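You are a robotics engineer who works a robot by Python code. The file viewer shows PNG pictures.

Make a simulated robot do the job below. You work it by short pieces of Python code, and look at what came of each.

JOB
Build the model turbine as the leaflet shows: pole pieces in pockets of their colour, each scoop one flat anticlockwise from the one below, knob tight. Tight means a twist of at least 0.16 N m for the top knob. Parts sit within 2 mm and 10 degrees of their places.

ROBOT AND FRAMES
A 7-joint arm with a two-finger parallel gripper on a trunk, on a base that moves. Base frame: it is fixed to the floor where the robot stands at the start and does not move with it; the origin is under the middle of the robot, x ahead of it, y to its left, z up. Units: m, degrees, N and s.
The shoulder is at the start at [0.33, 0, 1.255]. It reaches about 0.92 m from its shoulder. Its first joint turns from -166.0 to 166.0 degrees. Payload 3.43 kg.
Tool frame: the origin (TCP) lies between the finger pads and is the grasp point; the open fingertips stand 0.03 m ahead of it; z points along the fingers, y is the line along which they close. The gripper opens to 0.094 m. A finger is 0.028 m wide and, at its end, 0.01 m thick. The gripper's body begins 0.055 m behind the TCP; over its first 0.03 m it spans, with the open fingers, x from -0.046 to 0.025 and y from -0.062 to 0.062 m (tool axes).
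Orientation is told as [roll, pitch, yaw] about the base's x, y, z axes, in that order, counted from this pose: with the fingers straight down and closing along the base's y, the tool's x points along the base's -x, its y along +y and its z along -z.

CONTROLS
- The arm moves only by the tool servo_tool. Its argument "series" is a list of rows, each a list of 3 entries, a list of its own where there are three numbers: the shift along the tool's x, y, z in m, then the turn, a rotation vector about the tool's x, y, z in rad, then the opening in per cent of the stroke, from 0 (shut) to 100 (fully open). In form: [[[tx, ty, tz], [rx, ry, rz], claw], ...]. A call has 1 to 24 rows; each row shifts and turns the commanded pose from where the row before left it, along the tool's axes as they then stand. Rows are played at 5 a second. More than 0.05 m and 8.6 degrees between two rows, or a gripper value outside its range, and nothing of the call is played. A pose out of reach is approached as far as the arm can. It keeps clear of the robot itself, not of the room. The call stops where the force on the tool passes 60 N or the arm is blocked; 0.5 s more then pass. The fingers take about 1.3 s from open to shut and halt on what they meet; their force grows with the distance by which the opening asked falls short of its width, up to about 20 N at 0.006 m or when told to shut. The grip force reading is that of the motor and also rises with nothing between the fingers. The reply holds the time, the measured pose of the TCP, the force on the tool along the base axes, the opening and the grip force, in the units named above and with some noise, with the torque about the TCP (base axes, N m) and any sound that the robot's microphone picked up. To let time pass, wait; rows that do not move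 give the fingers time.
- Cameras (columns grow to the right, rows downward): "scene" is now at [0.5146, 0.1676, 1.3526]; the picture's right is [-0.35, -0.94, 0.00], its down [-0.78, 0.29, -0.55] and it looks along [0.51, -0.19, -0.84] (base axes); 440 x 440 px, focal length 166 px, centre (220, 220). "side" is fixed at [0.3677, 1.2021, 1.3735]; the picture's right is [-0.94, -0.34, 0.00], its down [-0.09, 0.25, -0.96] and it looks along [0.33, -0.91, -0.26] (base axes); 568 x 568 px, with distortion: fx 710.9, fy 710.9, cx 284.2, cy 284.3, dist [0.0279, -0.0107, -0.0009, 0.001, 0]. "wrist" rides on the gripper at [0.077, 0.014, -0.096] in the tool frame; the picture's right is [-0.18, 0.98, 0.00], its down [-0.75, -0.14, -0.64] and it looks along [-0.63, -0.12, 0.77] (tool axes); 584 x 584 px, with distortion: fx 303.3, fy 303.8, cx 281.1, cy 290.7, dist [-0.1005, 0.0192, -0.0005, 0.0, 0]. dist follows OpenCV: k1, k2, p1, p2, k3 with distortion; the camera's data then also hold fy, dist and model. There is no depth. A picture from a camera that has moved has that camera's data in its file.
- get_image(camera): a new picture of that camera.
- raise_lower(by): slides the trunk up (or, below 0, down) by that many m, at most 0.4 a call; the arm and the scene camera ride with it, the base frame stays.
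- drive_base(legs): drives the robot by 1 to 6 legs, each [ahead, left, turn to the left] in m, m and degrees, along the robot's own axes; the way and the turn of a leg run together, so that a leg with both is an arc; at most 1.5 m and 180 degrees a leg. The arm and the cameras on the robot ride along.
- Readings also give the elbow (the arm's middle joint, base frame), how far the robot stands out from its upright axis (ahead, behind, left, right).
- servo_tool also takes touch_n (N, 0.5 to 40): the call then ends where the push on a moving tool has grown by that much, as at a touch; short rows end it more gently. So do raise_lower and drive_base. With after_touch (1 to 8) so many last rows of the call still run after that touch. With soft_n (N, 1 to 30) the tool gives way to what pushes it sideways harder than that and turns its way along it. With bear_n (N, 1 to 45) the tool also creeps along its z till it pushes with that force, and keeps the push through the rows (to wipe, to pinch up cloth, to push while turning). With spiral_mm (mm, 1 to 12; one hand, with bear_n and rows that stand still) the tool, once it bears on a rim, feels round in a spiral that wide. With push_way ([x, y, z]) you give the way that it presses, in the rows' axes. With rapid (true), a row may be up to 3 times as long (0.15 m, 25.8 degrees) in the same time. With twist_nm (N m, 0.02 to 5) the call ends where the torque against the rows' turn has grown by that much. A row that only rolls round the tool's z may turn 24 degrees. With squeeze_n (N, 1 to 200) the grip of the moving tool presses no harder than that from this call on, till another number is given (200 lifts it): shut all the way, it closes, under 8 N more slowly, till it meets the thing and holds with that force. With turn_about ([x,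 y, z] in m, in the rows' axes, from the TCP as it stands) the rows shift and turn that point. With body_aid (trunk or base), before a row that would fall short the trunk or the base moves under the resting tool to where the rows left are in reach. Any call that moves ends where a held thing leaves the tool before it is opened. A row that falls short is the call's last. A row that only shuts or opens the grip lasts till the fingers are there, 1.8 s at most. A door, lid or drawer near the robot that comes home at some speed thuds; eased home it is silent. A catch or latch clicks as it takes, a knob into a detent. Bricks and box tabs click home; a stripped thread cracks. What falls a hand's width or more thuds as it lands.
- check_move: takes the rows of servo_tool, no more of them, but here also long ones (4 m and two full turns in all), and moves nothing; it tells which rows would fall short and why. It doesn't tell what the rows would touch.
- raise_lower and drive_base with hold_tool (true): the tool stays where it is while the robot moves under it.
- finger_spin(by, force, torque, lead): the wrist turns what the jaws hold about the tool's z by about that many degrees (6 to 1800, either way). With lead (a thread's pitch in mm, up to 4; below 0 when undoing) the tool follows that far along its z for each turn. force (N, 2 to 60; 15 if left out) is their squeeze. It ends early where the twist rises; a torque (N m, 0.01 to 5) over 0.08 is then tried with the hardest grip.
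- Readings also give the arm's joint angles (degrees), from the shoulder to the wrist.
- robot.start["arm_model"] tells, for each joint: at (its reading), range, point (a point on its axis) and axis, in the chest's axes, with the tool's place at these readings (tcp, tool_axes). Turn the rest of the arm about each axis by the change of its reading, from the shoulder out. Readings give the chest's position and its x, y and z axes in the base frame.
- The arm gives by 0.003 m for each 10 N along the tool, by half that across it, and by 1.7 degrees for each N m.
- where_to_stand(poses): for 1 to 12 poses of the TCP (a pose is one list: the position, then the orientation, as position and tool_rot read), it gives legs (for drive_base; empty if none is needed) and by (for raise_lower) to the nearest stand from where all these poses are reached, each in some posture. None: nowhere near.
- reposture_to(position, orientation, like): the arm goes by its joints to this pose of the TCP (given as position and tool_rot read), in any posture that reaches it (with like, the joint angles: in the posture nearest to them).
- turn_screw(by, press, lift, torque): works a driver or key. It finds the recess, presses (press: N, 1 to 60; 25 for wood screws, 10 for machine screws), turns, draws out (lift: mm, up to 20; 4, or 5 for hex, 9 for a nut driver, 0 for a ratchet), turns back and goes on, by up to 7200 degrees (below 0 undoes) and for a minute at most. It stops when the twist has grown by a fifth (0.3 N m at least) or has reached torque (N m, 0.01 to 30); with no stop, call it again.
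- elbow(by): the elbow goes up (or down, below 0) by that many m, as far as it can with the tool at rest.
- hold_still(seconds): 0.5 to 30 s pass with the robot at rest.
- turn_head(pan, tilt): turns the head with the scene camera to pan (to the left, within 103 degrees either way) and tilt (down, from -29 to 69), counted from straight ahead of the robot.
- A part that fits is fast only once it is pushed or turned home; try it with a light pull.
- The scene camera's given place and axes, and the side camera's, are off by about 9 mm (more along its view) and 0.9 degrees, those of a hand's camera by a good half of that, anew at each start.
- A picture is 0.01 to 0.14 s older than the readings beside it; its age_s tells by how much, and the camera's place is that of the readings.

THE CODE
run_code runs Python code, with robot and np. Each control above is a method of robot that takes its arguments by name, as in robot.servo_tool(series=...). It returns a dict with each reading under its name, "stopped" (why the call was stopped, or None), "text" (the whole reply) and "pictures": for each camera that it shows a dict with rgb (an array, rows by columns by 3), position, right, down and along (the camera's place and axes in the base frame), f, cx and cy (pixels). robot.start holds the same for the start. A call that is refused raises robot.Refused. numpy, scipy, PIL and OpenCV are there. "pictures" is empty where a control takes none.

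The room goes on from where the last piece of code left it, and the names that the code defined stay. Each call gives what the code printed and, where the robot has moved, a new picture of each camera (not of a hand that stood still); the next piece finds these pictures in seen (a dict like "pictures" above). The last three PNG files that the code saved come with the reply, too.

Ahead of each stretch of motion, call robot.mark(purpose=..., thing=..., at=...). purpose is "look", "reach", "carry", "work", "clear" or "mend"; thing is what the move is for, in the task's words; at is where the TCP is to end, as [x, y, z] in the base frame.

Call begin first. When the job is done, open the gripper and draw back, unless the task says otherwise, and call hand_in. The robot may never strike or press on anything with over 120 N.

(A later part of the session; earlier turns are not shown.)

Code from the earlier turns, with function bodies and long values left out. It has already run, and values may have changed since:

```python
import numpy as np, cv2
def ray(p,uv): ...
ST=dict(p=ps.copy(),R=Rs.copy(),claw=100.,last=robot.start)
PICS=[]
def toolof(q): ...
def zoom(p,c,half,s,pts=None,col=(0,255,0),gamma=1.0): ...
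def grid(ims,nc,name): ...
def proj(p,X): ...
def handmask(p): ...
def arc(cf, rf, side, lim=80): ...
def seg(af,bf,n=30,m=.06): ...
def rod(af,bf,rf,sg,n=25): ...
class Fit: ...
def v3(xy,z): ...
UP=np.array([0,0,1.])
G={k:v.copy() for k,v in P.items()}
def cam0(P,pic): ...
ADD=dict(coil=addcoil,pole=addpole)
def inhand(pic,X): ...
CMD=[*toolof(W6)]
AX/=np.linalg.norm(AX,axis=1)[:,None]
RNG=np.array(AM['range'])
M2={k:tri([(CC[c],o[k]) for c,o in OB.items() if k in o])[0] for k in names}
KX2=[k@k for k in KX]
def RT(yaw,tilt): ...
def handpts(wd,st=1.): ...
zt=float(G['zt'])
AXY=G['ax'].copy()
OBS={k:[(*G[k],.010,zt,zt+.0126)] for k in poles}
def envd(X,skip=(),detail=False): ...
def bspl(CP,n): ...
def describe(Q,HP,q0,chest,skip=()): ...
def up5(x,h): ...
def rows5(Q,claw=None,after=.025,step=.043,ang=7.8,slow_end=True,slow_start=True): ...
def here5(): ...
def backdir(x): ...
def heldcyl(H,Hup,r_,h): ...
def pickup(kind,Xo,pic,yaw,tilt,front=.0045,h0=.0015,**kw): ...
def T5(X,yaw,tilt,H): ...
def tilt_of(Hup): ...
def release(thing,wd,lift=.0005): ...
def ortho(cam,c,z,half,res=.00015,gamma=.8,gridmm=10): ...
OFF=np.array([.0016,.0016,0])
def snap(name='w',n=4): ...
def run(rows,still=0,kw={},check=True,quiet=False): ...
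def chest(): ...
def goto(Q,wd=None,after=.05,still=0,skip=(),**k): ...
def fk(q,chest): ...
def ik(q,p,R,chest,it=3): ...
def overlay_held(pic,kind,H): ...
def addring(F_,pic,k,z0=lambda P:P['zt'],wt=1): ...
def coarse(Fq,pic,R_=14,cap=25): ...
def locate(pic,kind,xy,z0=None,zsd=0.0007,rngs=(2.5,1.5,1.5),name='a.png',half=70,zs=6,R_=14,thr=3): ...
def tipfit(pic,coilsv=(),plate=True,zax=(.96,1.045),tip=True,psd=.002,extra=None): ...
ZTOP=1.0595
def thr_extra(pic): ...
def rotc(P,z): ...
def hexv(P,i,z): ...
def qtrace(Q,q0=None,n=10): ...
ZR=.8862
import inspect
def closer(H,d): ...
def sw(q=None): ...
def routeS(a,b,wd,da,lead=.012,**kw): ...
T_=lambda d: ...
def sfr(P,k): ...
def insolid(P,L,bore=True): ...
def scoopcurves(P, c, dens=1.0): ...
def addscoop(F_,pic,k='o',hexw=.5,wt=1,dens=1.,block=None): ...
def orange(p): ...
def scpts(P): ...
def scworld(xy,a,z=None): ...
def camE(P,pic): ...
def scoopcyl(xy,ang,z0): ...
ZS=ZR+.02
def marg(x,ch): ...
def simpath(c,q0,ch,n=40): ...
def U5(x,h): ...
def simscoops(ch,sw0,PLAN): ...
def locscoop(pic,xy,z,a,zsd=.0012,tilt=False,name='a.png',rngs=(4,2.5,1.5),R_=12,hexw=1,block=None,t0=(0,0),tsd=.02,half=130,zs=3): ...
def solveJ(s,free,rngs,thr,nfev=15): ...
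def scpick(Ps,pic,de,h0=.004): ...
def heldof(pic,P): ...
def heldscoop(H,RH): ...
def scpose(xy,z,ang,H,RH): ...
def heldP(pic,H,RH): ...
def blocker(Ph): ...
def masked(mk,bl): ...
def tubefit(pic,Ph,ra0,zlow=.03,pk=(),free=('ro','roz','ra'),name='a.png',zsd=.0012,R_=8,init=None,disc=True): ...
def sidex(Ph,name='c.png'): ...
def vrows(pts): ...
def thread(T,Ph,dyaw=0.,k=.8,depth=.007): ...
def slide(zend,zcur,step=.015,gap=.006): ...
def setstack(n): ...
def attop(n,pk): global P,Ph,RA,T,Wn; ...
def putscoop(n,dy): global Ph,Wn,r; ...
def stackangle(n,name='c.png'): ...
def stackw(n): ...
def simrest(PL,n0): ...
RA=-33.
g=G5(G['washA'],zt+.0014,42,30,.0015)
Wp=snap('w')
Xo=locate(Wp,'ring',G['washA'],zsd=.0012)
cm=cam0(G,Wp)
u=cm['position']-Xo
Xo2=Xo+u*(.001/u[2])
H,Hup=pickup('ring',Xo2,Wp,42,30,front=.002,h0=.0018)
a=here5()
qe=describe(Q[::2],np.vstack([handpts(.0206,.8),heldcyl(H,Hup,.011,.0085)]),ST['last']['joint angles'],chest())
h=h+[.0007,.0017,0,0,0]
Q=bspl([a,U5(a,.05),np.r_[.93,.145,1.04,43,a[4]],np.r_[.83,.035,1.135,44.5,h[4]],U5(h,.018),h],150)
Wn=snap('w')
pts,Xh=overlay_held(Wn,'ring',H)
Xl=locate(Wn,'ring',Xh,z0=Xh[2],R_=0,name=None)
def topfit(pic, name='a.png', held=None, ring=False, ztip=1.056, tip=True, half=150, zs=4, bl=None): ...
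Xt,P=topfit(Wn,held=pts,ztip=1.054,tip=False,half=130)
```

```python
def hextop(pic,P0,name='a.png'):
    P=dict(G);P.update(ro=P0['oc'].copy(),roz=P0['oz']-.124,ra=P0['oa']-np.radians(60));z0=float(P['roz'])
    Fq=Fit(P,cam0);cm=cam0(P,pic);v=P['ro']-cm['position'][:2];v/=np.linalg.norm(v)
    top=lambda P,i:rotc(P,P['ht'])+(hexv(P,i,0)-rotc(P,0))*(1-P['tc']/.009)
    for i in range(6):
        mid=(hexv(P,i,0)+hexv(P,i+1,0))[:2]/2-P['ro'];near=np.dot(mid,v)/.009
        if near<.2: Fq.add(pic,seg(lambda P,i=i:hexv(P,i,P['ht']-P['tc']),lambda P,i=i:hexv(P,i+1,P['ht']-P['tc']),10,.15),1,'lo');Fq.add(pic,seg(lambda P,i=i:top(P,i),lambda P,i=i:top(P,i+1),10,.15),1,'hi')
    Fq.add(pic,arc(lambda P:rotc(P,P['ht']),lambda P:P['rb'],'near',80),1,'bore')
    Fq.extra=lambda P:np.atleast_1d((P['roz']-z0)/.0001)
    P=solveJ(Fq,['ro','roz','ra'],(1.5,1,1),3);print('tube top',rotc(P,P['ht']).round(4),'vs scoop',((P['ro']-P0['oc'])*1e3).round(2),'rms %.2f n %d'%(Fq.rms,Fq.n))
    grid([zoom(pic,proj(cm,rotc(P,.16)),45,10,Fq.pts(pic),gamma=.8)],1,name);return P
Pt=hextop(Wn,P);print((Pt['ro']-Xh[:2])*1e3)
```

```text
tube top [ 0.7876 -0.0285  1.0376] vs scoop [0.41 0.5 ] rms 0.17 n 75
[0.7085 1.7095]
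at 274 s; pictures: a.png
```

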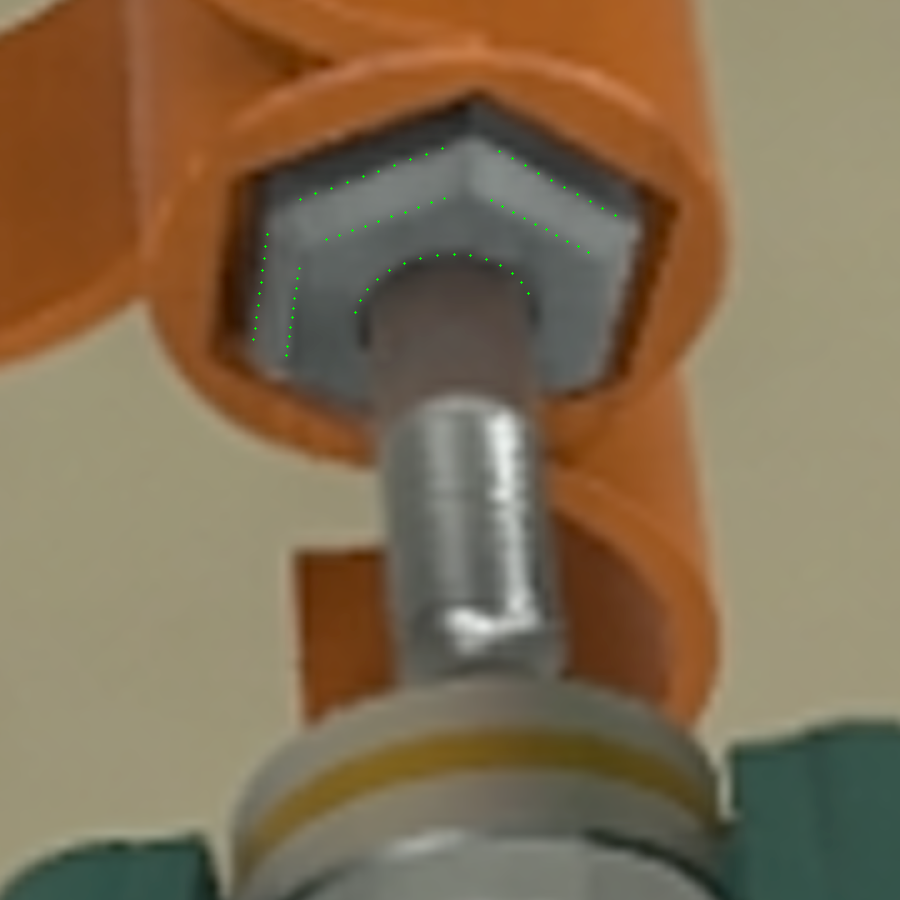

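```python
lat=np.r_[(Pt['ro']-Xh[:2])*.95,0];tot=Xh[2]-1.0376
zs_=[.002,.005,.008,.0105,.013,.017,.022,.0265,tot,tot+.002]
pts_=[lat*min(1,(i+1)/1.5)-[0,0,z] for i,z in enumerate(zs_)]
z0=CMD[0][2]
r=run(vrows(pts_),kw=dict(touch_n=4,soft_n=1.5),check=False);print('sank',(z0-CMD[0][2])*1e3,'of',tot*1e3)
Wn=snap('w');pts,Xh=overlay_held(Wn,'ring',H)
grid([zoom(Wn,(282,220),70,6,pts,gamma=.8)],1,'a.png')
```

```text
t=276.2 p=[0.7836, -0.0322, 1.072] rot=[0.0, -30.2, 45.2] F=[-0.2, -0.3, 1.6] T=[-0.02, 0.05, -0.01] w=0.0211 ff=19.6 q=[81.9, 84.6, -100.2, 117.2, 85.9, -53.8, -11.0] stop=stopped in row 10: the force on the tool changed by as much as was asked; the commanded pose now lies on the row's line, as far along as the tool got 
   cam-cmd [-2.5 -4.2 -0.1] [ 0.02 -0.21  0.11] read-cmd [-1.6 -4.5  0.1] elbow [0.3864, -0.2164, 1.2964] ['stops so far: 1']
sank 29.640246285886242 of 29.814001669592027
at 276 s; pictures: scene, wrist, side, a.png
```

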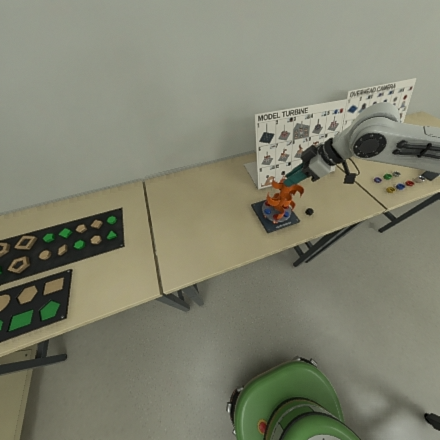

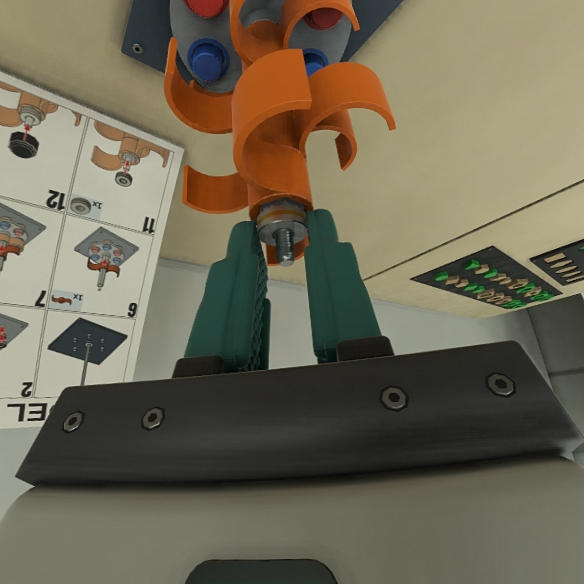

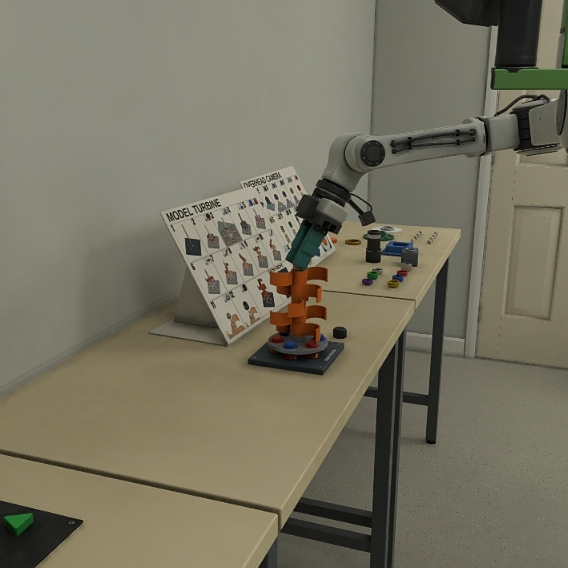

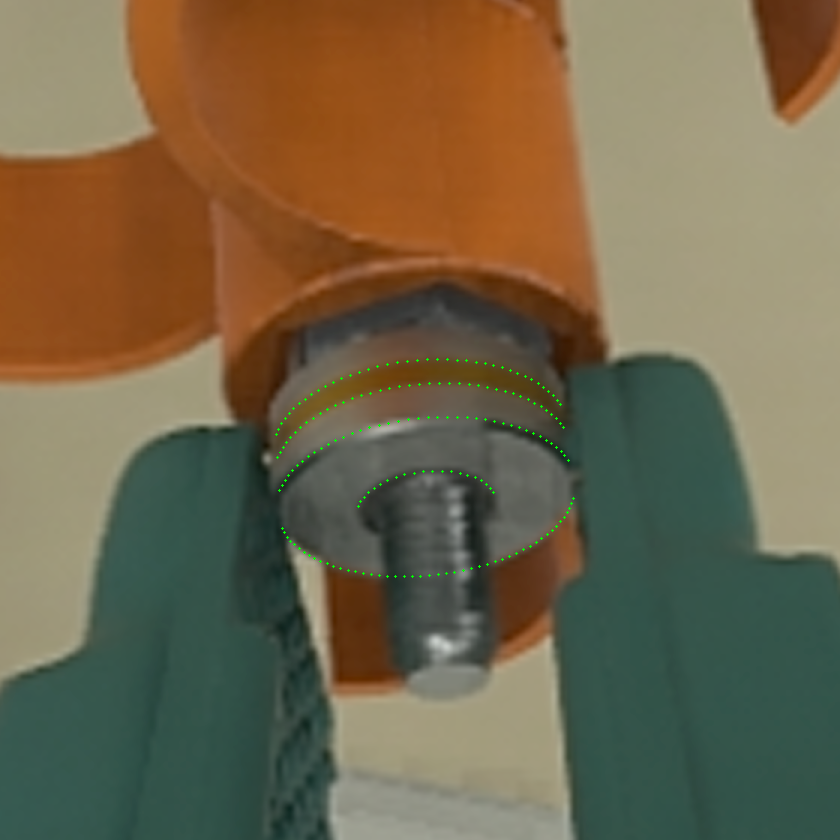

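```python
r=release('second bearing ring',.032,lift=.0005)
OBS['ring2']=[(*AXY,.011,1.038,1.0465)]
Xk=v3(np.array(M2['knob'][:2]),zt+.01);L=[]
for j,p in enumerate(PICS):
    if p['name']!='w' or j<30: continue
    cm=cam0(G,p);Y=(Xk-cm['position'])@cm['_R']
    if Y[2]>.03 and np.abs(Y[:2]).max()<1.05*Y[2]:
        u=proj(cm,Xk)
        if 15<u.min() and u.max()<570 and not handmask(p)[int(u[1]),int(u[0])] and p['rgb'][int(u[1]),int(u[0])].mean()<70: L.append((round(float(np.linalg.norm(Y)),3),j,round(float(np.degrees(np.arcsin((cm['position'][2]-Xk[2])/np.linalg.norm(Y)))))))
L.sort();print(L)
ims=[]
for d,j,el in L[:8]:
    p=PICS[j];hf=int(303*.028/d*1.3);ims.append(cv2.resize(zoom(p,proj(cam0(G,p),Xk),hf,6,gamma=.55),(380,380),interpolation=cv2.INTER_AREA))
grid(ims,4,'a.png')
```

```text
t=277.0 p=[0.7832, -0.0326, 1.0733] rot=[-0.1, -30.0, 45.1] F=[-0.3, 0.3, 0.1] T=[0.01, 0.01, 0.01] w=0.032 ff=0.1 q=[81.9, 84.6, -100.1, 117.1, 86.0, -53.9, -11.0] stop=None 
   cam-cmd [-0.6 -5.3  1. ] [ 0.06 -0.06  0.06] read-cmd [-2.  -4.9  0.9] elbow [0.3859, -0.2152, 1.2986] ['stops so far: 1']
[(0.089, 49, 43), (0.101, 48, 51), (0.166, 60, 51), (0.251, 76, 24), (0.252, 75, 24), (0.254, 74, 26), (0.273, 46, 67), (0.274, 47, 67), (0.278, 90, 33), (0.297, 35, 9), (0.298, 57, 18), (0.3, 34, 13), (0.301, 55, 19), (0.301, 56, 19), (0.35, 89, 48), (0.355, 73, 12), (0.358, 72, 15), (0.418, 45, 75), (0.449, 44, 76), (0.479, 59, 11), (0.487, 58, 13)]
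at 277 s; pictures: scene, wrist, side, a.png
```

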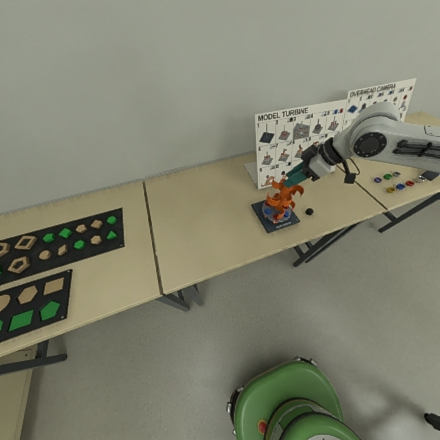

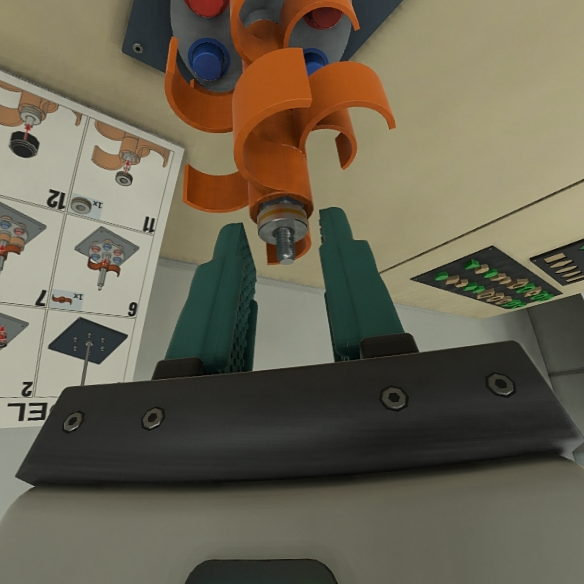

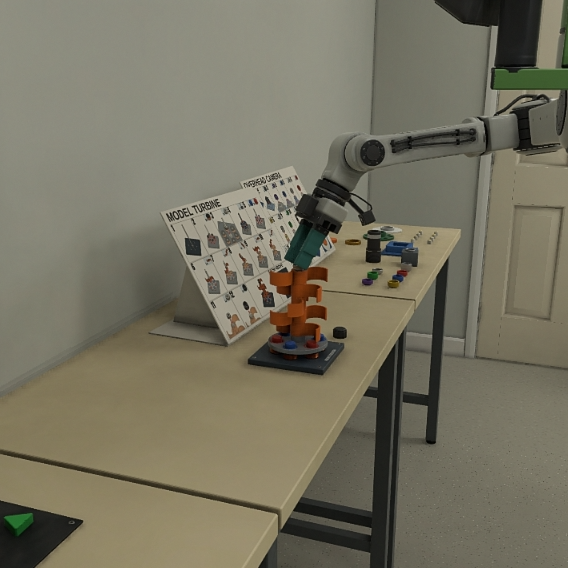

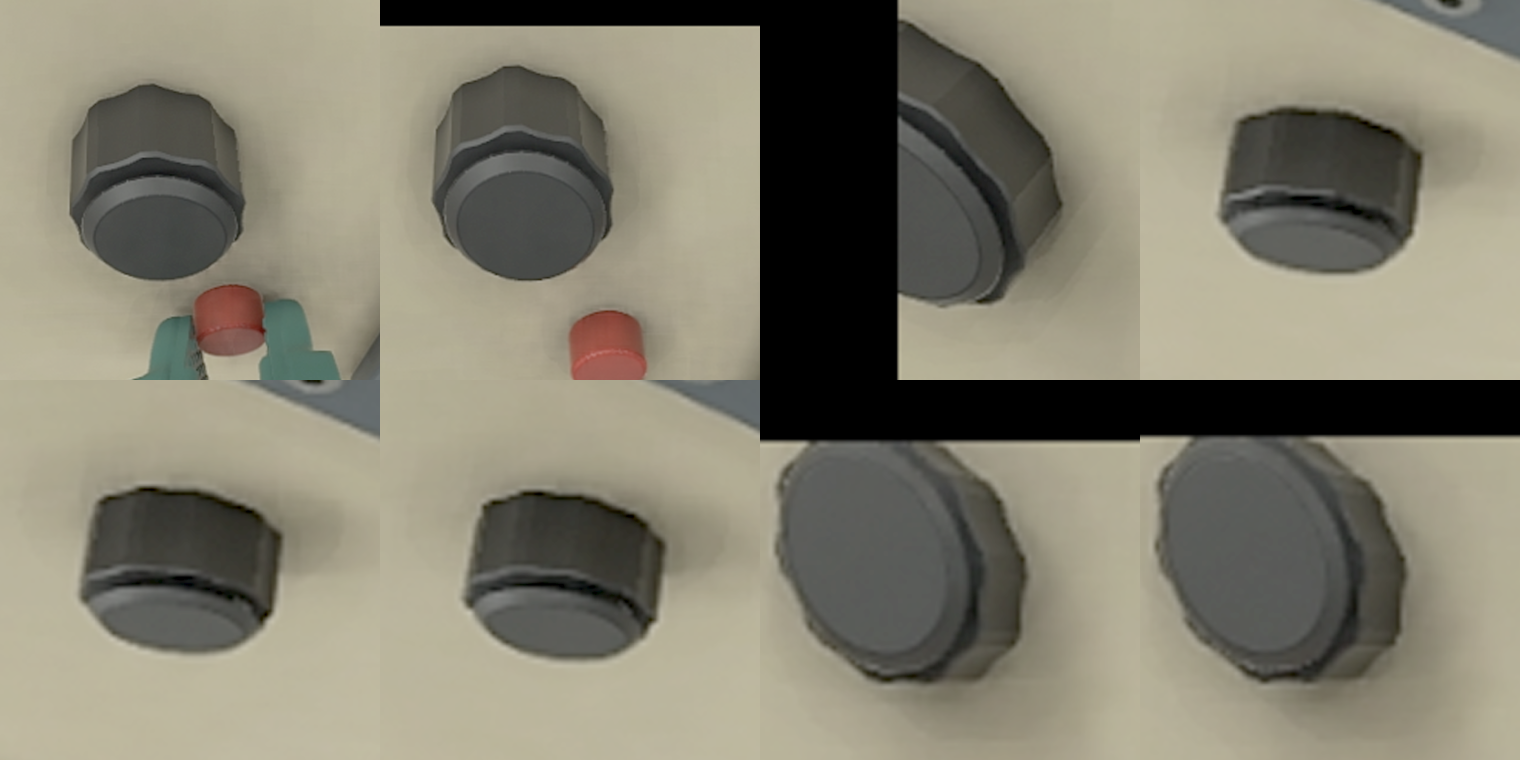

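```python
G.update(kr=np.array(.0152),ka=np.array(.0005),kh1=np.array(.0148),kc1=np.array(.0118),kh=np.array(.02),kc2=np.array(.0134),kh2=np.array(.0184));KN=10
def addknob(F_,pic,k='k',bottom=True,wt=1):
    c=lambda P,z:v3(P[k+'c_'],P[k+'z_']+z)
    def lob(z,dr=0,lim=72):
        def mk(P,cam):
            v=cam['position']-c(P,0);a=np.arctan2(v[1],v[0])+np.radians(np.linspace(-lim,lim,50))
            def f(P,cam,a=a): r_=P['kr']+dr+P['ka']*np.cos(KN*(a-P[k+'p_']));return np.c_[r_*np.cos(a),r_*np.sin(a),0*a]+c(P,z(P))
            T=f(P,cam,a+1e-4)-f(P,cam);return f,T/np.linalg.norm(T,axis=1)[:,None]
        return mk
    if bottom: F_.add(pic,lob(lambda P:.0003),wt,'kb')
    F_.add(pic,lob(lambda P:P['kh1'],lim=60),wt*.5,'kt')
    F_.add(pic,arc(lambda P:c(P,P['kh']),lambda P:P['kc1'],'near',90),wt,'kc1')
    F_.add(pic,arc(lambda P:c(P,P['kh2']),lambda P:P['kc2'],'near',75),wt,'kc2')
    v=F_.camf(F_.P,pic)['position']-c(F_.P,0);el=np.degrees(np.arcsin(v[2]/np.linalg.norm(v)))
    F_.add(pic,arc(lambda P:c(P,P['kh'] if el<44 else P['kh2']),lambda P:P['kc1'] if el<44 else P['kc2'],'far',45),wt,'kf')
p=PICS[49];cm=cam0(G,p)
im=[ortho(cam0(G,PICS[j]),M2['knob'],zt+z,.024,res=.0001,gamma=.5,gridmm=5) for j,z in((48,.0003),(48,.0148),(48,.02))]
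grid(im,3,'a.png')
```

```text
at 277 s; pictures: a.png
```

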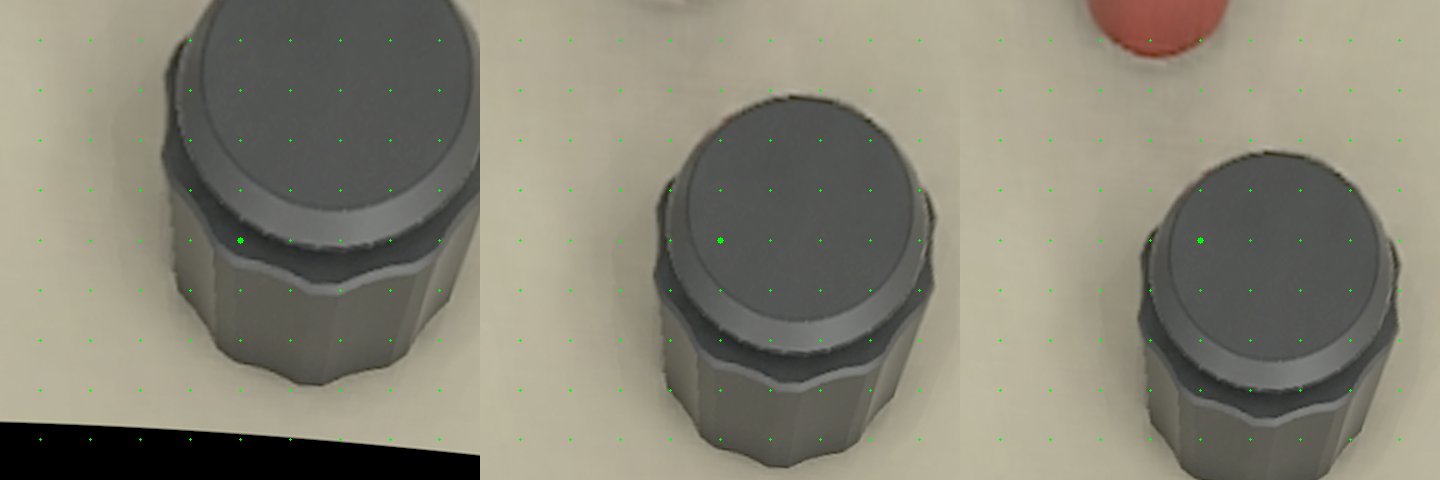

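```python
G.update(kr=np.array(.0136),ka=np.array(.0005),kh1=np.array(.0145),kc1=np.array(.0105),kh=np.array(.019),kc2=np.array(.0124),kh2=np.array(.0172))
k0=np.array(M2['knob'][:2])+[-.0003,-.0078];js=[48,49,60,76,74]
for KN in(8,10,9):
    P=dict(G);P.update(kc_=k0.copy(),kz_=np.array(zt),kp_=np.array(np.radians(178.)));dk=['d%d'%id(PICS[j]) for j in js]
    for d in dk: P[d]=np.zeros(6)
    for j in js:
        F1=Fit(P,camE);addknob(F1,PICS[j]);sh=coarse(F1,PICS[j],10);cm=camE(P,PICS[j]);dep=(v3(k0,zt+.012)-cm['position'])@cm['_R'][:,2];P['d%d'%id(PICS[j])][:2]=-sh*dep/cm['f']
    Fq=Fit(P,camE)
    for j in js: addknob(Fq,PICS[j])
    Fq.extra=lambda P:np.concatenate([P[d]/np.array([.001,.001,.001,.003,.003,.003]) for d in dk])
    shp=['kr','ka','kh1','kc1','kh','kc2','kh2']
    P=solveJ(Fq,['kc_','kp_']+shp+dk,(3,2,1.5),2.5,nfev=8);print(KN,Fq.rms,Fq.n,P['kc_'],np.degrees(P['kp_']),{k:round(float(P[k])*1e3,2) for k in shp})
grid([zoom(PICS[j],proj(camE(P,PICS[j]),v3(P['kc_'],zt+.01)),80,4,Fq.pts(PICS[j]),gamma=.55) for j in(48,49)],2,'a.png')
```

```text
8 0.2716951101003249 1050 [ 0.7419 -0.169 ] 182.0651136769901 {'kr': 14.29, 'ka': 0.29, 'kh1': 15.39, 'kc1': 11.09, 'kh': 18.96, 'kc2': 12.92, 'kh2': 17.46}
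10 0.17781069170571182 1056 [ 0.7426 -0.169 ] 177.7683655377342 {'kr': 14.52, 'ka': 0.39, 'kh1': 15.4, 'kc1': 11.14, 'kh': 18.73, 'kc2': 12.99, 'kh2': 17.25}
9 0.24385134510819775 1055 [ 0.7416 -0.1686] 179.89632239675356 {'kr': 14.26, 'ka': 0.35, 'kh1': 15.39, 'kc1': 11.05, 'kh': 18.91, 'kc2': 12.85, 'kh2': 17.4}
at 277 s; pictures: a.png
```

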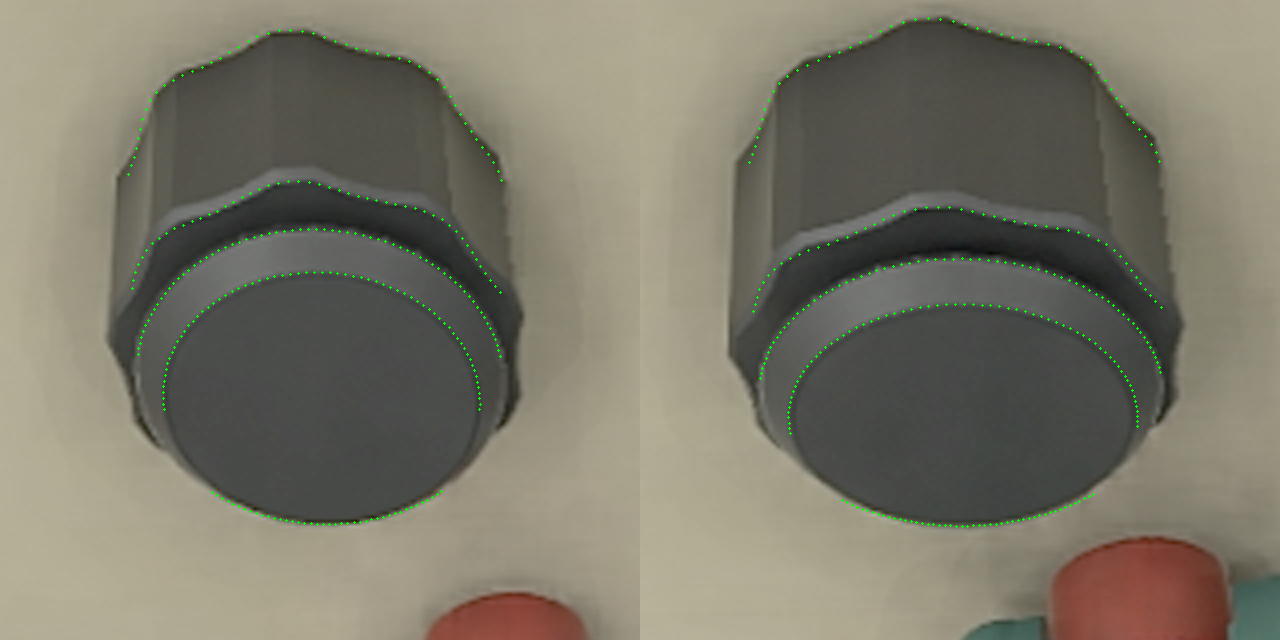

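```python
KN=10;G.update(kr=np.array(.01455),ka=np.array(.0004),kh1=np.array(.0154),kc1=np.array(.01115),kh=np.array(.0188),kc2=np.array(.013),kh2=np.array(.0173))
KX=np.array([.7426,-.169]);OBS['knob']=[(*KX,.015,zt,zt+.019)]
g=np.r_[KX,zt+.003+.03,69.8,0];b=up5(g,.027);a=here5();bd=backdir(a)*.4+UP*.6;bd/=np.linalg.norm(bd)
a2=a+np.r_[bd*.03,0,0]
Qv=bspl([a2,a2+np.r_[bd*.025,0,0],[.75,-.125,1.13,55,20],[.74,-.172,1.02,66,4],b+np.r_[UP*.02,0,0],b],150)
Q=np.vstack([np.linspace(a,a2,10)[:-1],Qv]);qe=describe(Q[::2],handpts(.032,.8),ST['last']['joint angles'],chest());print(sw(qe));qtrace(Q)
HP_=handpts(.046,.8);print([round(envd(np.c_[HP_[:,:3]@RT(x[3],x[4]).T+x[:3],HP_[:,3]])*1e3) for x in Q[::8]])
for y0 in(70,110,150):
    top=np.r_[AXY,ZTOP+.007+.033,y0,0]
    q1,t=simpath([g,U5(g,.05),np.r_[.74,-.17,1.06,70+(y0-70)*.45,0],np.r_[.76,-.10,1.14,70+(y0-70)*.85,0],U5(top,.018),top],qe,chest());print(y0,t,q1.round())
    q=q1
    for yw in np.arange(y0,-200,-6.):
        q,e,ps_=ik(q,top[:3],RT(yw,0),chest());lim=np.minimum(q-RNG[:,0],RNG[:,1]-q)
        if lim.min()<3: break
    print('   stops at yaw',yw,q.round(),sw(q))
```

```text
Traceback (most recent call last):
  File "code81", line 6, in evalpath
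    R=RT(x[3],x[4]);q,e,ps_=ik(q,x[:3],R,chest);X=np.c_[HP[:,:3]@R.T+x[:3],HP[:,3]]
                            ~~^^^^^^^^^^^^^^^^^
  File "code48", line 8, in ik
    pp,RR,ps_,ax=fk(q,chest);E=R@RR.T;e=np.r_[p-pp,.5*(E[2,1]-E[1,2]),.5*(E[0,2]-E[2,0]),.5*(E[1,0]-E[0,1])]
                 ~~^^^^^^^^^
  File "code48", line 4, in fk
    p,R,ps_,ax=_fk(q,chest);return p,R,np.vstack([ps_,ps_[5]-.062*ax[5]]),ax
               ~~~^^^^^^^^^
  File "code27", line 15, in fk
    ps_[i]=R@PT[i]+t;ax[i]=R@AX[i];R2=R@(I3+sn[i]*KX[i]+cs[i]*KX2[i]);t=ps_[i]-R2@PT[i];R=R2
                                                  ~~^^^
IndexError: index 2 is out of bounds for axis 0 with size 2
at 277 s; pictures: none, as the robot has not moved
```

```python
KNOB=np.array([.7426,-.169])
KX=np.array([[[0,-v[2],v[1]],[v[2],0,-v[0]],[-v[1],v[0],0]] for v in AX]);print(np.abs(KX@KX-np.array(KX2)).max(),fk(np.array(ST['last']['joint angles']),chest())[0],CMD[0])
qe=describe(Q[::2],handpts(.032,.8),ST['last']['joint angles'],chest());print(sw(qe));qtrace(Q)
HP_=handpts(.046,.8);print([round(envd(np.c_[HP_[:,:3]@RT(x[3],x[4]).T+x[:3],HP_[:,3]])*1e3) for x in Q[::8]])
for y0 in(70,110,150):
    top=np.r_[AXY,ZTOP+.007+.033,y0,0]
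    q1,t=simpath([g,U5(g,.05),np.r_[.74,-.17,1.06,70+(y0-70)*.45,0],np.r_[.76,-.10,1.14,70+(y0-70)*.85,0],U5(top,.018),top],qe,chest());print(y0,t,q1.round())
    q=q1
    for yw in np.arange(y0,-200,-6.):
        q,e,ps_=ik(q,top[:3],RT(yw,0),chest());lim=np.minimum(q-RNG[:,0],RNG[:,1]-q)
        if lim.min()<3: break
    print('   stops at yaw',yw,q.round(),sw(q))
```

```text
0.0 [ 0.7833 -0.0334  1.0725] [ 0.7836 -0.0293  1.0724]
 len 0.33 hand: all 3mm S4, mid 17mm axle, end 11mm knob; arm 63mm S4; limit 28 (j4); ikerr 0.1; end q [  74.   82. -116.   94.   79.  -65.  -45.] elbow [ 0.43 -0.2   1.27]
13.5
[[82, 85, -100, 117, 85, -54, -10], [83, 88, -96, 119, 91, -56, -11], [84, 90, -94, 116, 96, -60, -18], [84, 91, -95, 112, 99, -65, -27], [83, 92, -97, 108, 99, -69, -35], [82, 91, -101, 105, 96, -70, -39], [79, 90, -106, 102, 91, -70, -42], [77, 87, -110, 100, 86, -68, -44], [75, 84, -114, 97, 81, -66, -45], [74, 82, -116, 94, 79, -65, -45]]
[8, 20, 29, 36, 42, 47, 52, 52, 49, 47, 50, 58, 66, 73, 70, 60, 56, 48, 33, 21]
70 [24 j2 q6<-63 sw 14] [  65.   97. -102.  111.   93.  -76.  -26.]
   stops at yaw -128.0 [  64.  102. -106.  110.   96.  -71.  172.] 20.6
110 [24 j2 q6<-63 sw 14] [  65.   98. -102.  111.   93.  -76.  -66.]
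   stops at yaw -130.0 [  63.  104. -108.  110.   98.  -69.  173.] 23.3
150 [24 j2 q6<-63 sw 14] [  65.   98. -102.  111.   93.  -76. -106.]
   stops at yaw -126.0 [  63.  106. -109.  110.   99.  -67.  169.] 25.6
at 277 s; pictures: none, as the robot has not moved
```

```python
robot.mark(purpose='reach',thing='top knob',at=(g[:3]+OFF).tolist())
r=goto(Q,wd=.046,after=.09,still=1)
def locknob(pic,xy,z,ph,zsd=.002,R_=14,name='a.png',bottom=True,rngs=(3,2,1.5),tphase=True):
    P=dict(G);P.update(kc_=np.array(xy[:2],float),kz_=np.array(float(z)),kp_=np.array(np.radians(ph)))
    Fq=Fit(P,cam0);addknob(Fq,pic,bottom=bottom);c=cam0(P,pic)
    if R_:
        sh=coarse(Fq,pic,R_);X=v3(P['kc_'],z+.012);Y=(X-c['position'])@c['_R'][:,2];v=ray(c,proj(c,X)+sh);X=c['position']+v*Y/(v@c['_R'][:,2]);Fq.P['kc_']=X[:2];Fq.P['kz_']=np.array(X[2]-.012)
    Fq.extra=lambda P:np.atleast_1d((P['kz_']-z)/zsd)
    P=solveJ(Fq,['kc_','kz_','kp_'],rngs,2.5);X=v3(P['kc_'],P['kz_']);p,R=toolof(pic)
    print(f"knob {X.round(4)} shift {np.round((X-v3(xy[:2],z))*1e3,1)} lobes {np.degrees(P['kp_']):.1f} rms {Fq.rms:.2f} n {Fq.n} in tool {np.round(R.T@(X-p)*1e3,1)}")
    if name: grid([zoom(pic,proj(c,X+[0,0,.01]),70,6,Fq.pts(pic),gamma=.55)],1,name)
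    return X,float(np.degrees(P['kp_']))
Wp=snap('w');Xo,ph=locknob(Wp,KNOB,zt,177.8)
```

```text
opened clearance 15 mm knob
t=279.8 p=[0.7426, -0.1703, 0.9182] rot=[-0.2, 0.1, 69.9] F=[-0.7, 0.0, 0.4] T=[-0.01, 0.03, 0.02] w=0.0462 ff=0.1 q=[74.4, 81.5, -115.8, 94.0, 78.5, -65.0, -45.9] stop=None 
   cam-cmd [-2.  -3.3 -1.5] [ 0.02 -0.29  0.04] read-cmd [-1.6 -2.9 -2.4] elbow [0.429, -0.1988, 1.2698] ['stops so far: 1']
knob [ 0.7402 -0.1676  0.8595] shift [-2.4  1.4 -1.1] lobes 177.5 rms 0.23 n 217 in tool [-4.2  2.2 59.6]
at 280 s; pictures: scene, wrist, side, a.png
```

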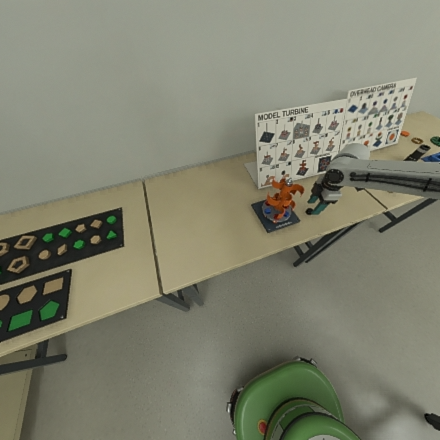

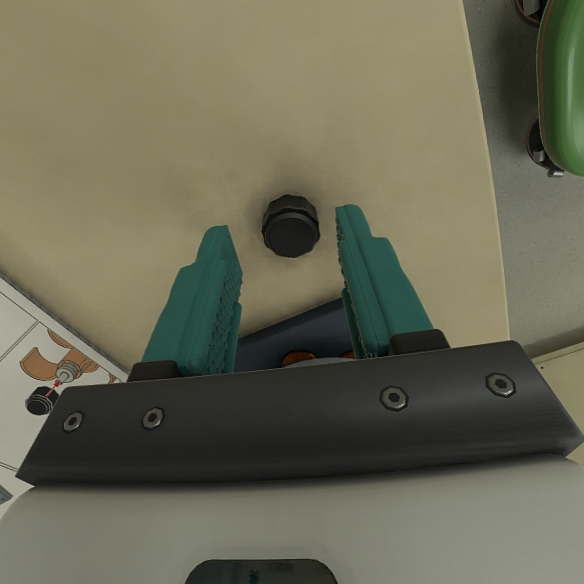

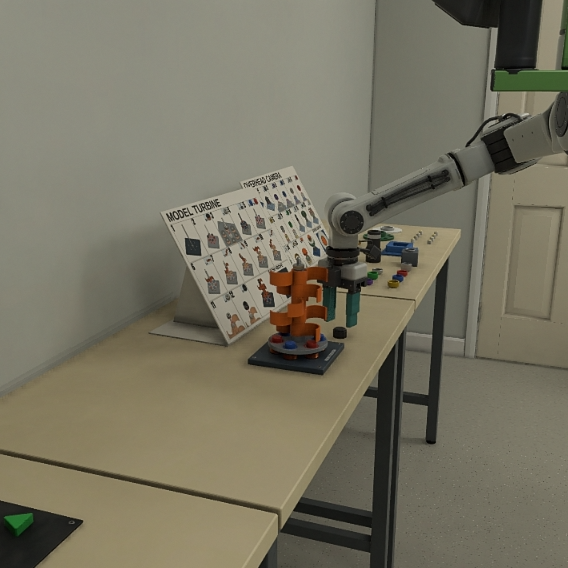

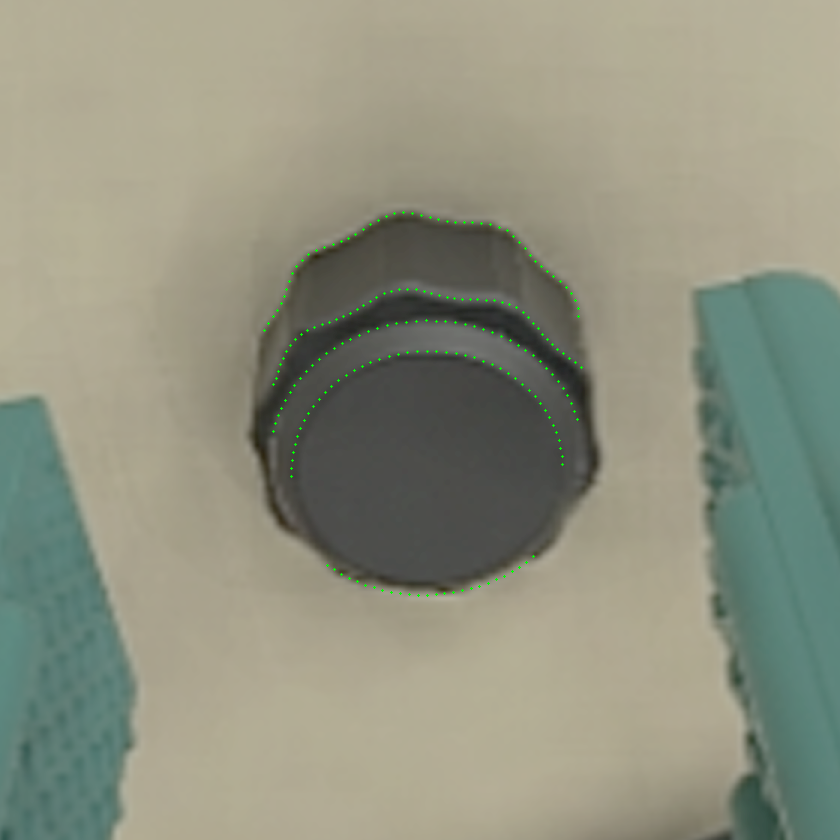

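```python
_addknob=addknob
def addknob(F_,pic,k='k',bottom=True,wt=1):
    _addknob(F_,pic,k,bottom,wt);F_.cur=[c for c in F_.cur if c[3]!='kf']
Xo,ph=locknob(Wp,Xo,zt-.0008,ph,R_=0,name=None,zsd=.001)
p,R=toolof(Wp);d=Xo+[0,0,.0335]-p;print(d*1e3)
a=here5();bb=a+np.r_[d,0,0];mid=bb.copy();mid[2]=a[2]+d[2]*.45
r=run(rows5(bspl([a,mid,bb],30),step=.009,slow_start=False,slow_end=False),kw=dict(touch_n=4),check=False)
Wp2=snap('w');Xo2,ph=locknob(Wp2,Xo,Xo[2],ph,R_=8,zsd=.002)
```

```text
knob [ 0.7401 -0.1679  0.8602] shift [-0.2 -0.3  0.4] lobes 177.6 rms 0.18 n 192 in tool [-3.9  2.3 58.9]
[ -0.499    4.4405 -25.4224]
t=281.2 p=[0.7433, -0.1678, 0.8942] rot=[-0.2, 0.1, 69.9] F=[0.1, 0.3, -0.8] T=[0.0, -0.01, 0.03] w=0.0462 ff=0.2 q=[73.2, 79.1, -117.6, 91.3, 76.9, -63.0, -46.1] stop=None 
   cam-cmd [ 0.3 -3.5 -1.6] [-0.05 -0.27  0.03] read-cmd [-0.4 -4.8 -1. ] elbow [0.4361, -0.1936, 1.2553] ['stops so far: 1']
knob [ 0.7415 -0.1669  0.8604] shift [1.4 1.  0.2] lobes 177.9 rms 0.16 n 209 in tool [-0.7  1.5 33.2]
at 281 s; pictures: scene, wrist, side, a.png
```

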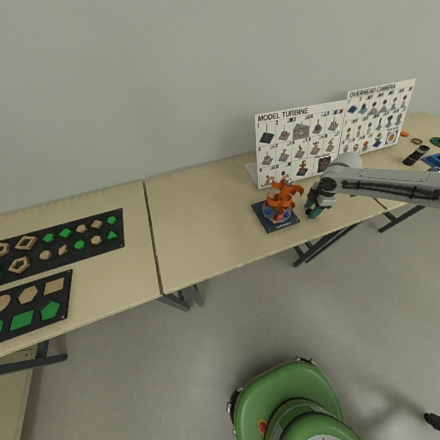

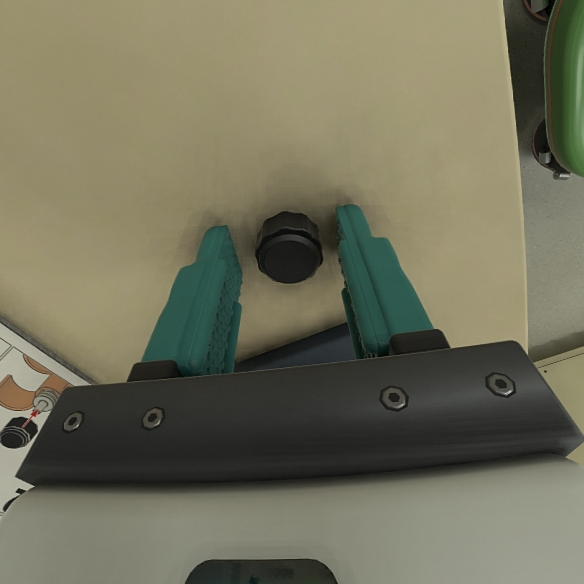

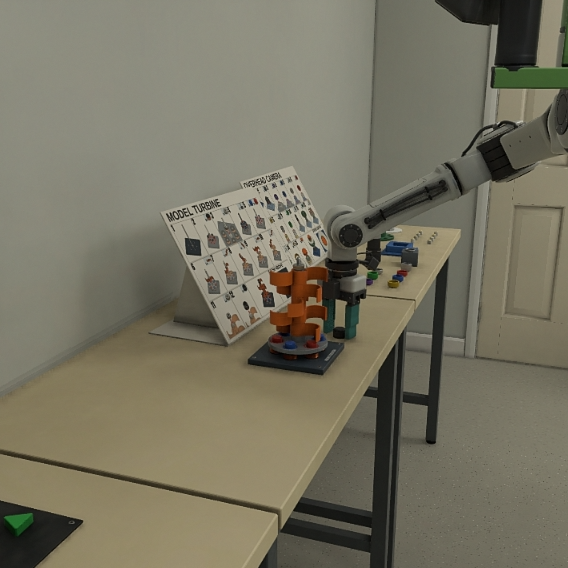

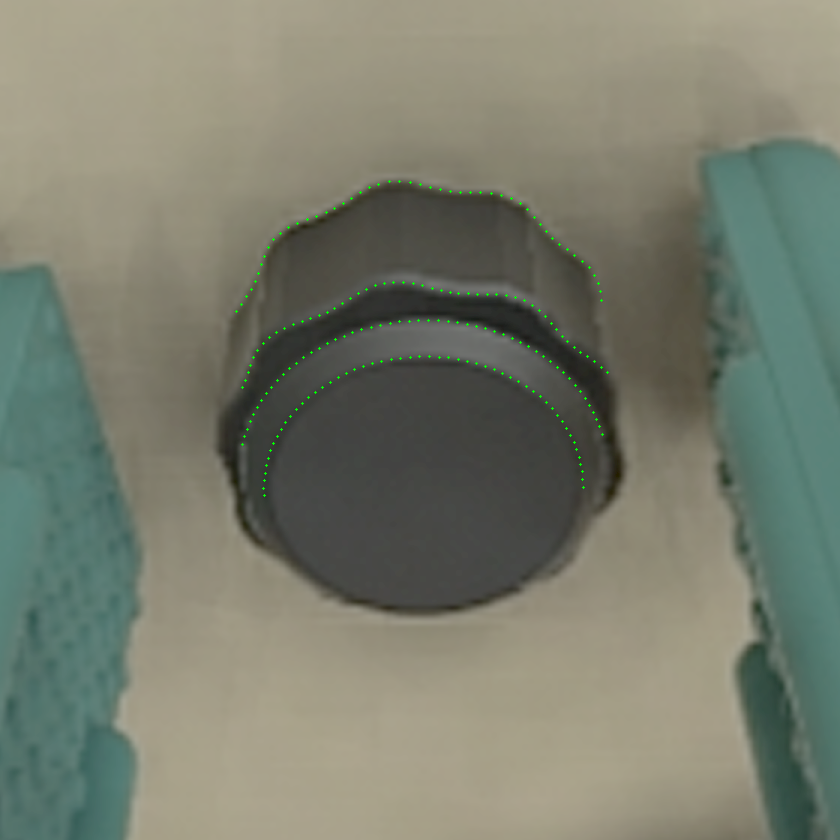

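```python
r=run([[[-.0006,.0011,0],[0,0,0],0.],[[0,0,0],[0,0,0],0.]],check=False)
Wg=snap('w');Xg,ph=locknob(Wg,Xo2,Xo2[2],ph,R_=6,zsd=.002)
H,Hup=inhand(Wg,Xg);print(H*1e3,Hup)
OBS.pop('knob',None)
```

```text
t=282.2 p=[0.7422, -0.167, 0.895] rot=[-0.1, 0.1, 69.9] F=[0.3, -0.1, -0.1] T=[0.0, 0.0, 0.0] w=0.0288 ff=19.4 q=[73.4, 79.2, -117.6, 91.6, 76.9, -63.1, -46.0] stop=None 
   cam-cmd [-1.3 -6.   0.2] [ 0.   -0.27  0.06] read-cmd [-0.7 -5.  -0.2] elbow [0.4327, -0.1934, 1.255] ['stops so far: 1']
knob [ 0.7405 -0.1687  0.861 ] shift [-0.9 -1.8  0.6] lobes 177.7 rms 0.18 n 192 in tool [-1.  -0.  34.4]
[-0.9876 -0.0244 34.4146] [-0.0017 -0.0045 -1.    ]
at 282 s; pictures: scene, wrist, side, a.png
```

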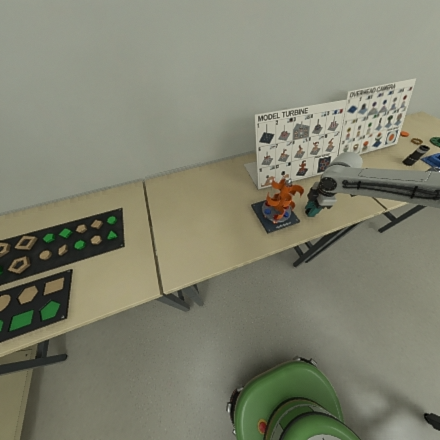

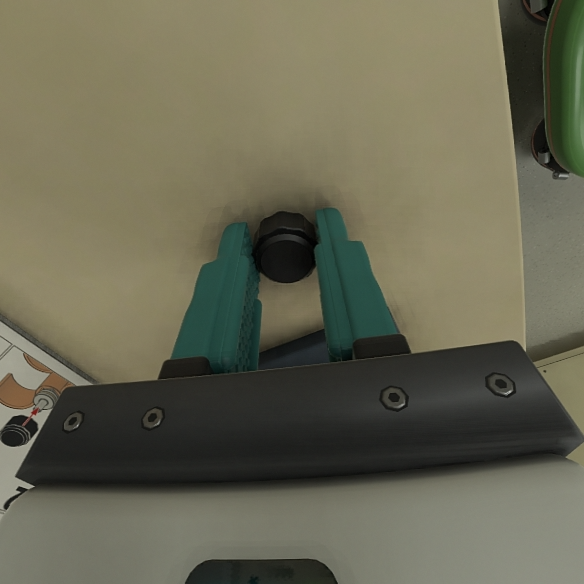

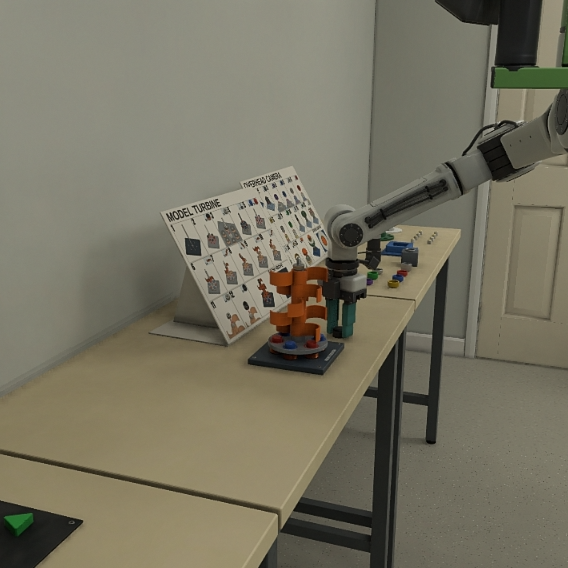

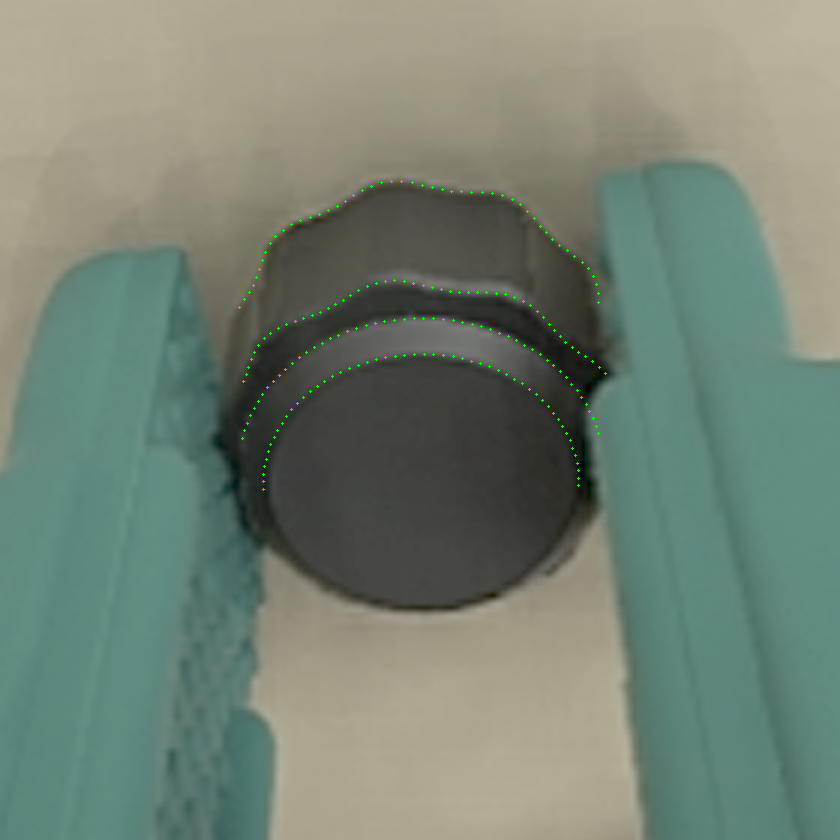

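```python
H=closer(H,.0005)
h=T5(v3(AXY+[.0008,.003],ZTOP+.008),140,0,H);a=here5()
Q=bspl([a,U5(a,.05),np.r_[.742,-.168,1.06,90,0],np.r_[.76,-.10,1.145,125,0],U5(h,.018),h],150)
qe=describe(Q[::2],np.vstack([handpts(.029,.8),heldcyl(H,Hup,.015,.019)]),ST['last']['joint angles'],chest());print(sw(qe))
HP_=np.vstack([handpts(.029,.8),heldcyl(H,Hup,.015,.019)]);cl=[round(envd(np.c_[HP_[:,:3]@RT(x[3],x[4]).T+x[:3],HP_[:,3]])*1e3) for x in Q[::8]];print(cl)
assert min(cl[2:-2])>18
robot.mark(purpose='carry',thing='top knob',at=(h[:3]+OFF-[0,0,.009]).tolist())
r=goto(Q,still=1)
Wn=snap('w');p,R=toolof(Wn);Xh=p+R@H
Xl,ph2=locknob(Wn,Xh,Xh[2],ph+70.2,R_=0,name='b.png')
def blk(X,cam):
    c=cam['position'];out=np.zeros(len(X),bool)
    for z in np.linspace(0,.019,6):
        t=(Xh[2]+z-c[2])/(X[:,2]-c[2]);Y=c+(X-c)*t[:,None];out|=np.linalg.norm(Y[:,:2]-Xh[:2],axis=1)<.0162
    return out
def topfit2(pic,name='a.png'):
    P=dict(G);P.update(oc=AXY+[-.0012,-.002],oz=np.array(ZS+.104),oa=np.array(np.radians(RA+60)),ot=np.zeros(2))
    Fq=Fit(P,cam0);addscoop(Fq,pic,'o',hexw=0,block=blk);cm=cam0(P,pic)
    sh=coarse(Fq,pic,10);X=v3(P['oc'],ZS+.117);Y=(X-cm['position'])@cm['_R'][:,2];w=ray(cm,proj(cm,X)+sh);d=cm['position']+w*Y/(w@cm['_R'][:,2])-X;Fq.P['oc']=P['oc']+d[:2];Fq.P['oz']=P['oz']+d[2]
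    Fq.extra=lambda P:np.atleast_1d((P['oz']-ZS-.104)/.002)
    P=solveJ(Fq,['oc','oz','oa'],(5,3,2,1.5),3);print('top scoop',P['oc'],P['oz'],np.degrees(P['oa']),Fq.rms,Fq.n)
    F2=Fit(dict(P,rg=P['oc'].copy()),cam0);addring(F2,pic,'rg',z0=lambda P:P['oz']+.0278);F2.cur=[(a,masked(b,blk),c,d) for a,b,c,d in F2.cur[1:4]]
    P2=solveJ(F2,['rg'],(2,1.5),3);print('ring',P2['rg'],F2.rms,F2.n)
    grid([zoom(pic,proj(cm,v3(P['oc'],1.03)),125,4,np.vstack([Fq.pts(pic),F2.pts(pic)]),gamma=.8)],1,name);return P2
P=topfit2(Wn);print('scoop - knob',(P['oc']-Xh[:2])*1e3,'ring - knob',(P['rg']-Xh[:2])*1e3,'gap',(Xh[2]-(P['oz']+ZTOP-ZS-.104))*1e3)
```

```text
len 0.34 hand: all 1mm table, mid 29mm axle, end 9mm axle; arm 41mm S4; limit 25 (j2); ikerr 0.0; end q [  65.   97. -101.  110.   93.  -77.  -96.] elbow [ 0.49 -0.18  1.38]
13.3
[1, 25, 49, 51, 56, 66, 66, 69, 61, 57, 55, 55, 55, 46, 39, 33, 27, 21, 13]
t=285.3 p=[0.7897, -0.0271, 1.1015] rot=[-0.3, 0.2, 140.0] F=[-0.2, 0.2, 0.1] T=[-0.02, -0.02, 0.01] w=0.0288 ff=20.0 q=[65.8, 97.0, -100.8, 110.9, 92.5, -77.1, -96.0] stop=None 
   cam-cmd [-2.4 -4.4 -0.6] [-0.02 -0.34  0.03] read-cmd [-1.5 -4.4  0. ] elbow [0.4844, -0.1766, 1.3739] ['stops so far: 1']
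knob [ 0.7867 -0.0283  1.067 ] shift [-0.   0.   0.1] lobes 248.0 rms 0.28 n 196 in tool [-0.8  0.  33.9]
top scoop [ 0.7868 -0.0291] 1.0095512350271274 26.294259656865382 0.5559128147804981 285
ring [ 0.7867 -0.0281] 0.27063824596984726 95
scoop - knob [-0.0194 -0.8041] ring - knob [-0.126   0.2433] gap 8.039011245161598
at 285 s; pictures: scene, wrist, side, b.png, a.png
```

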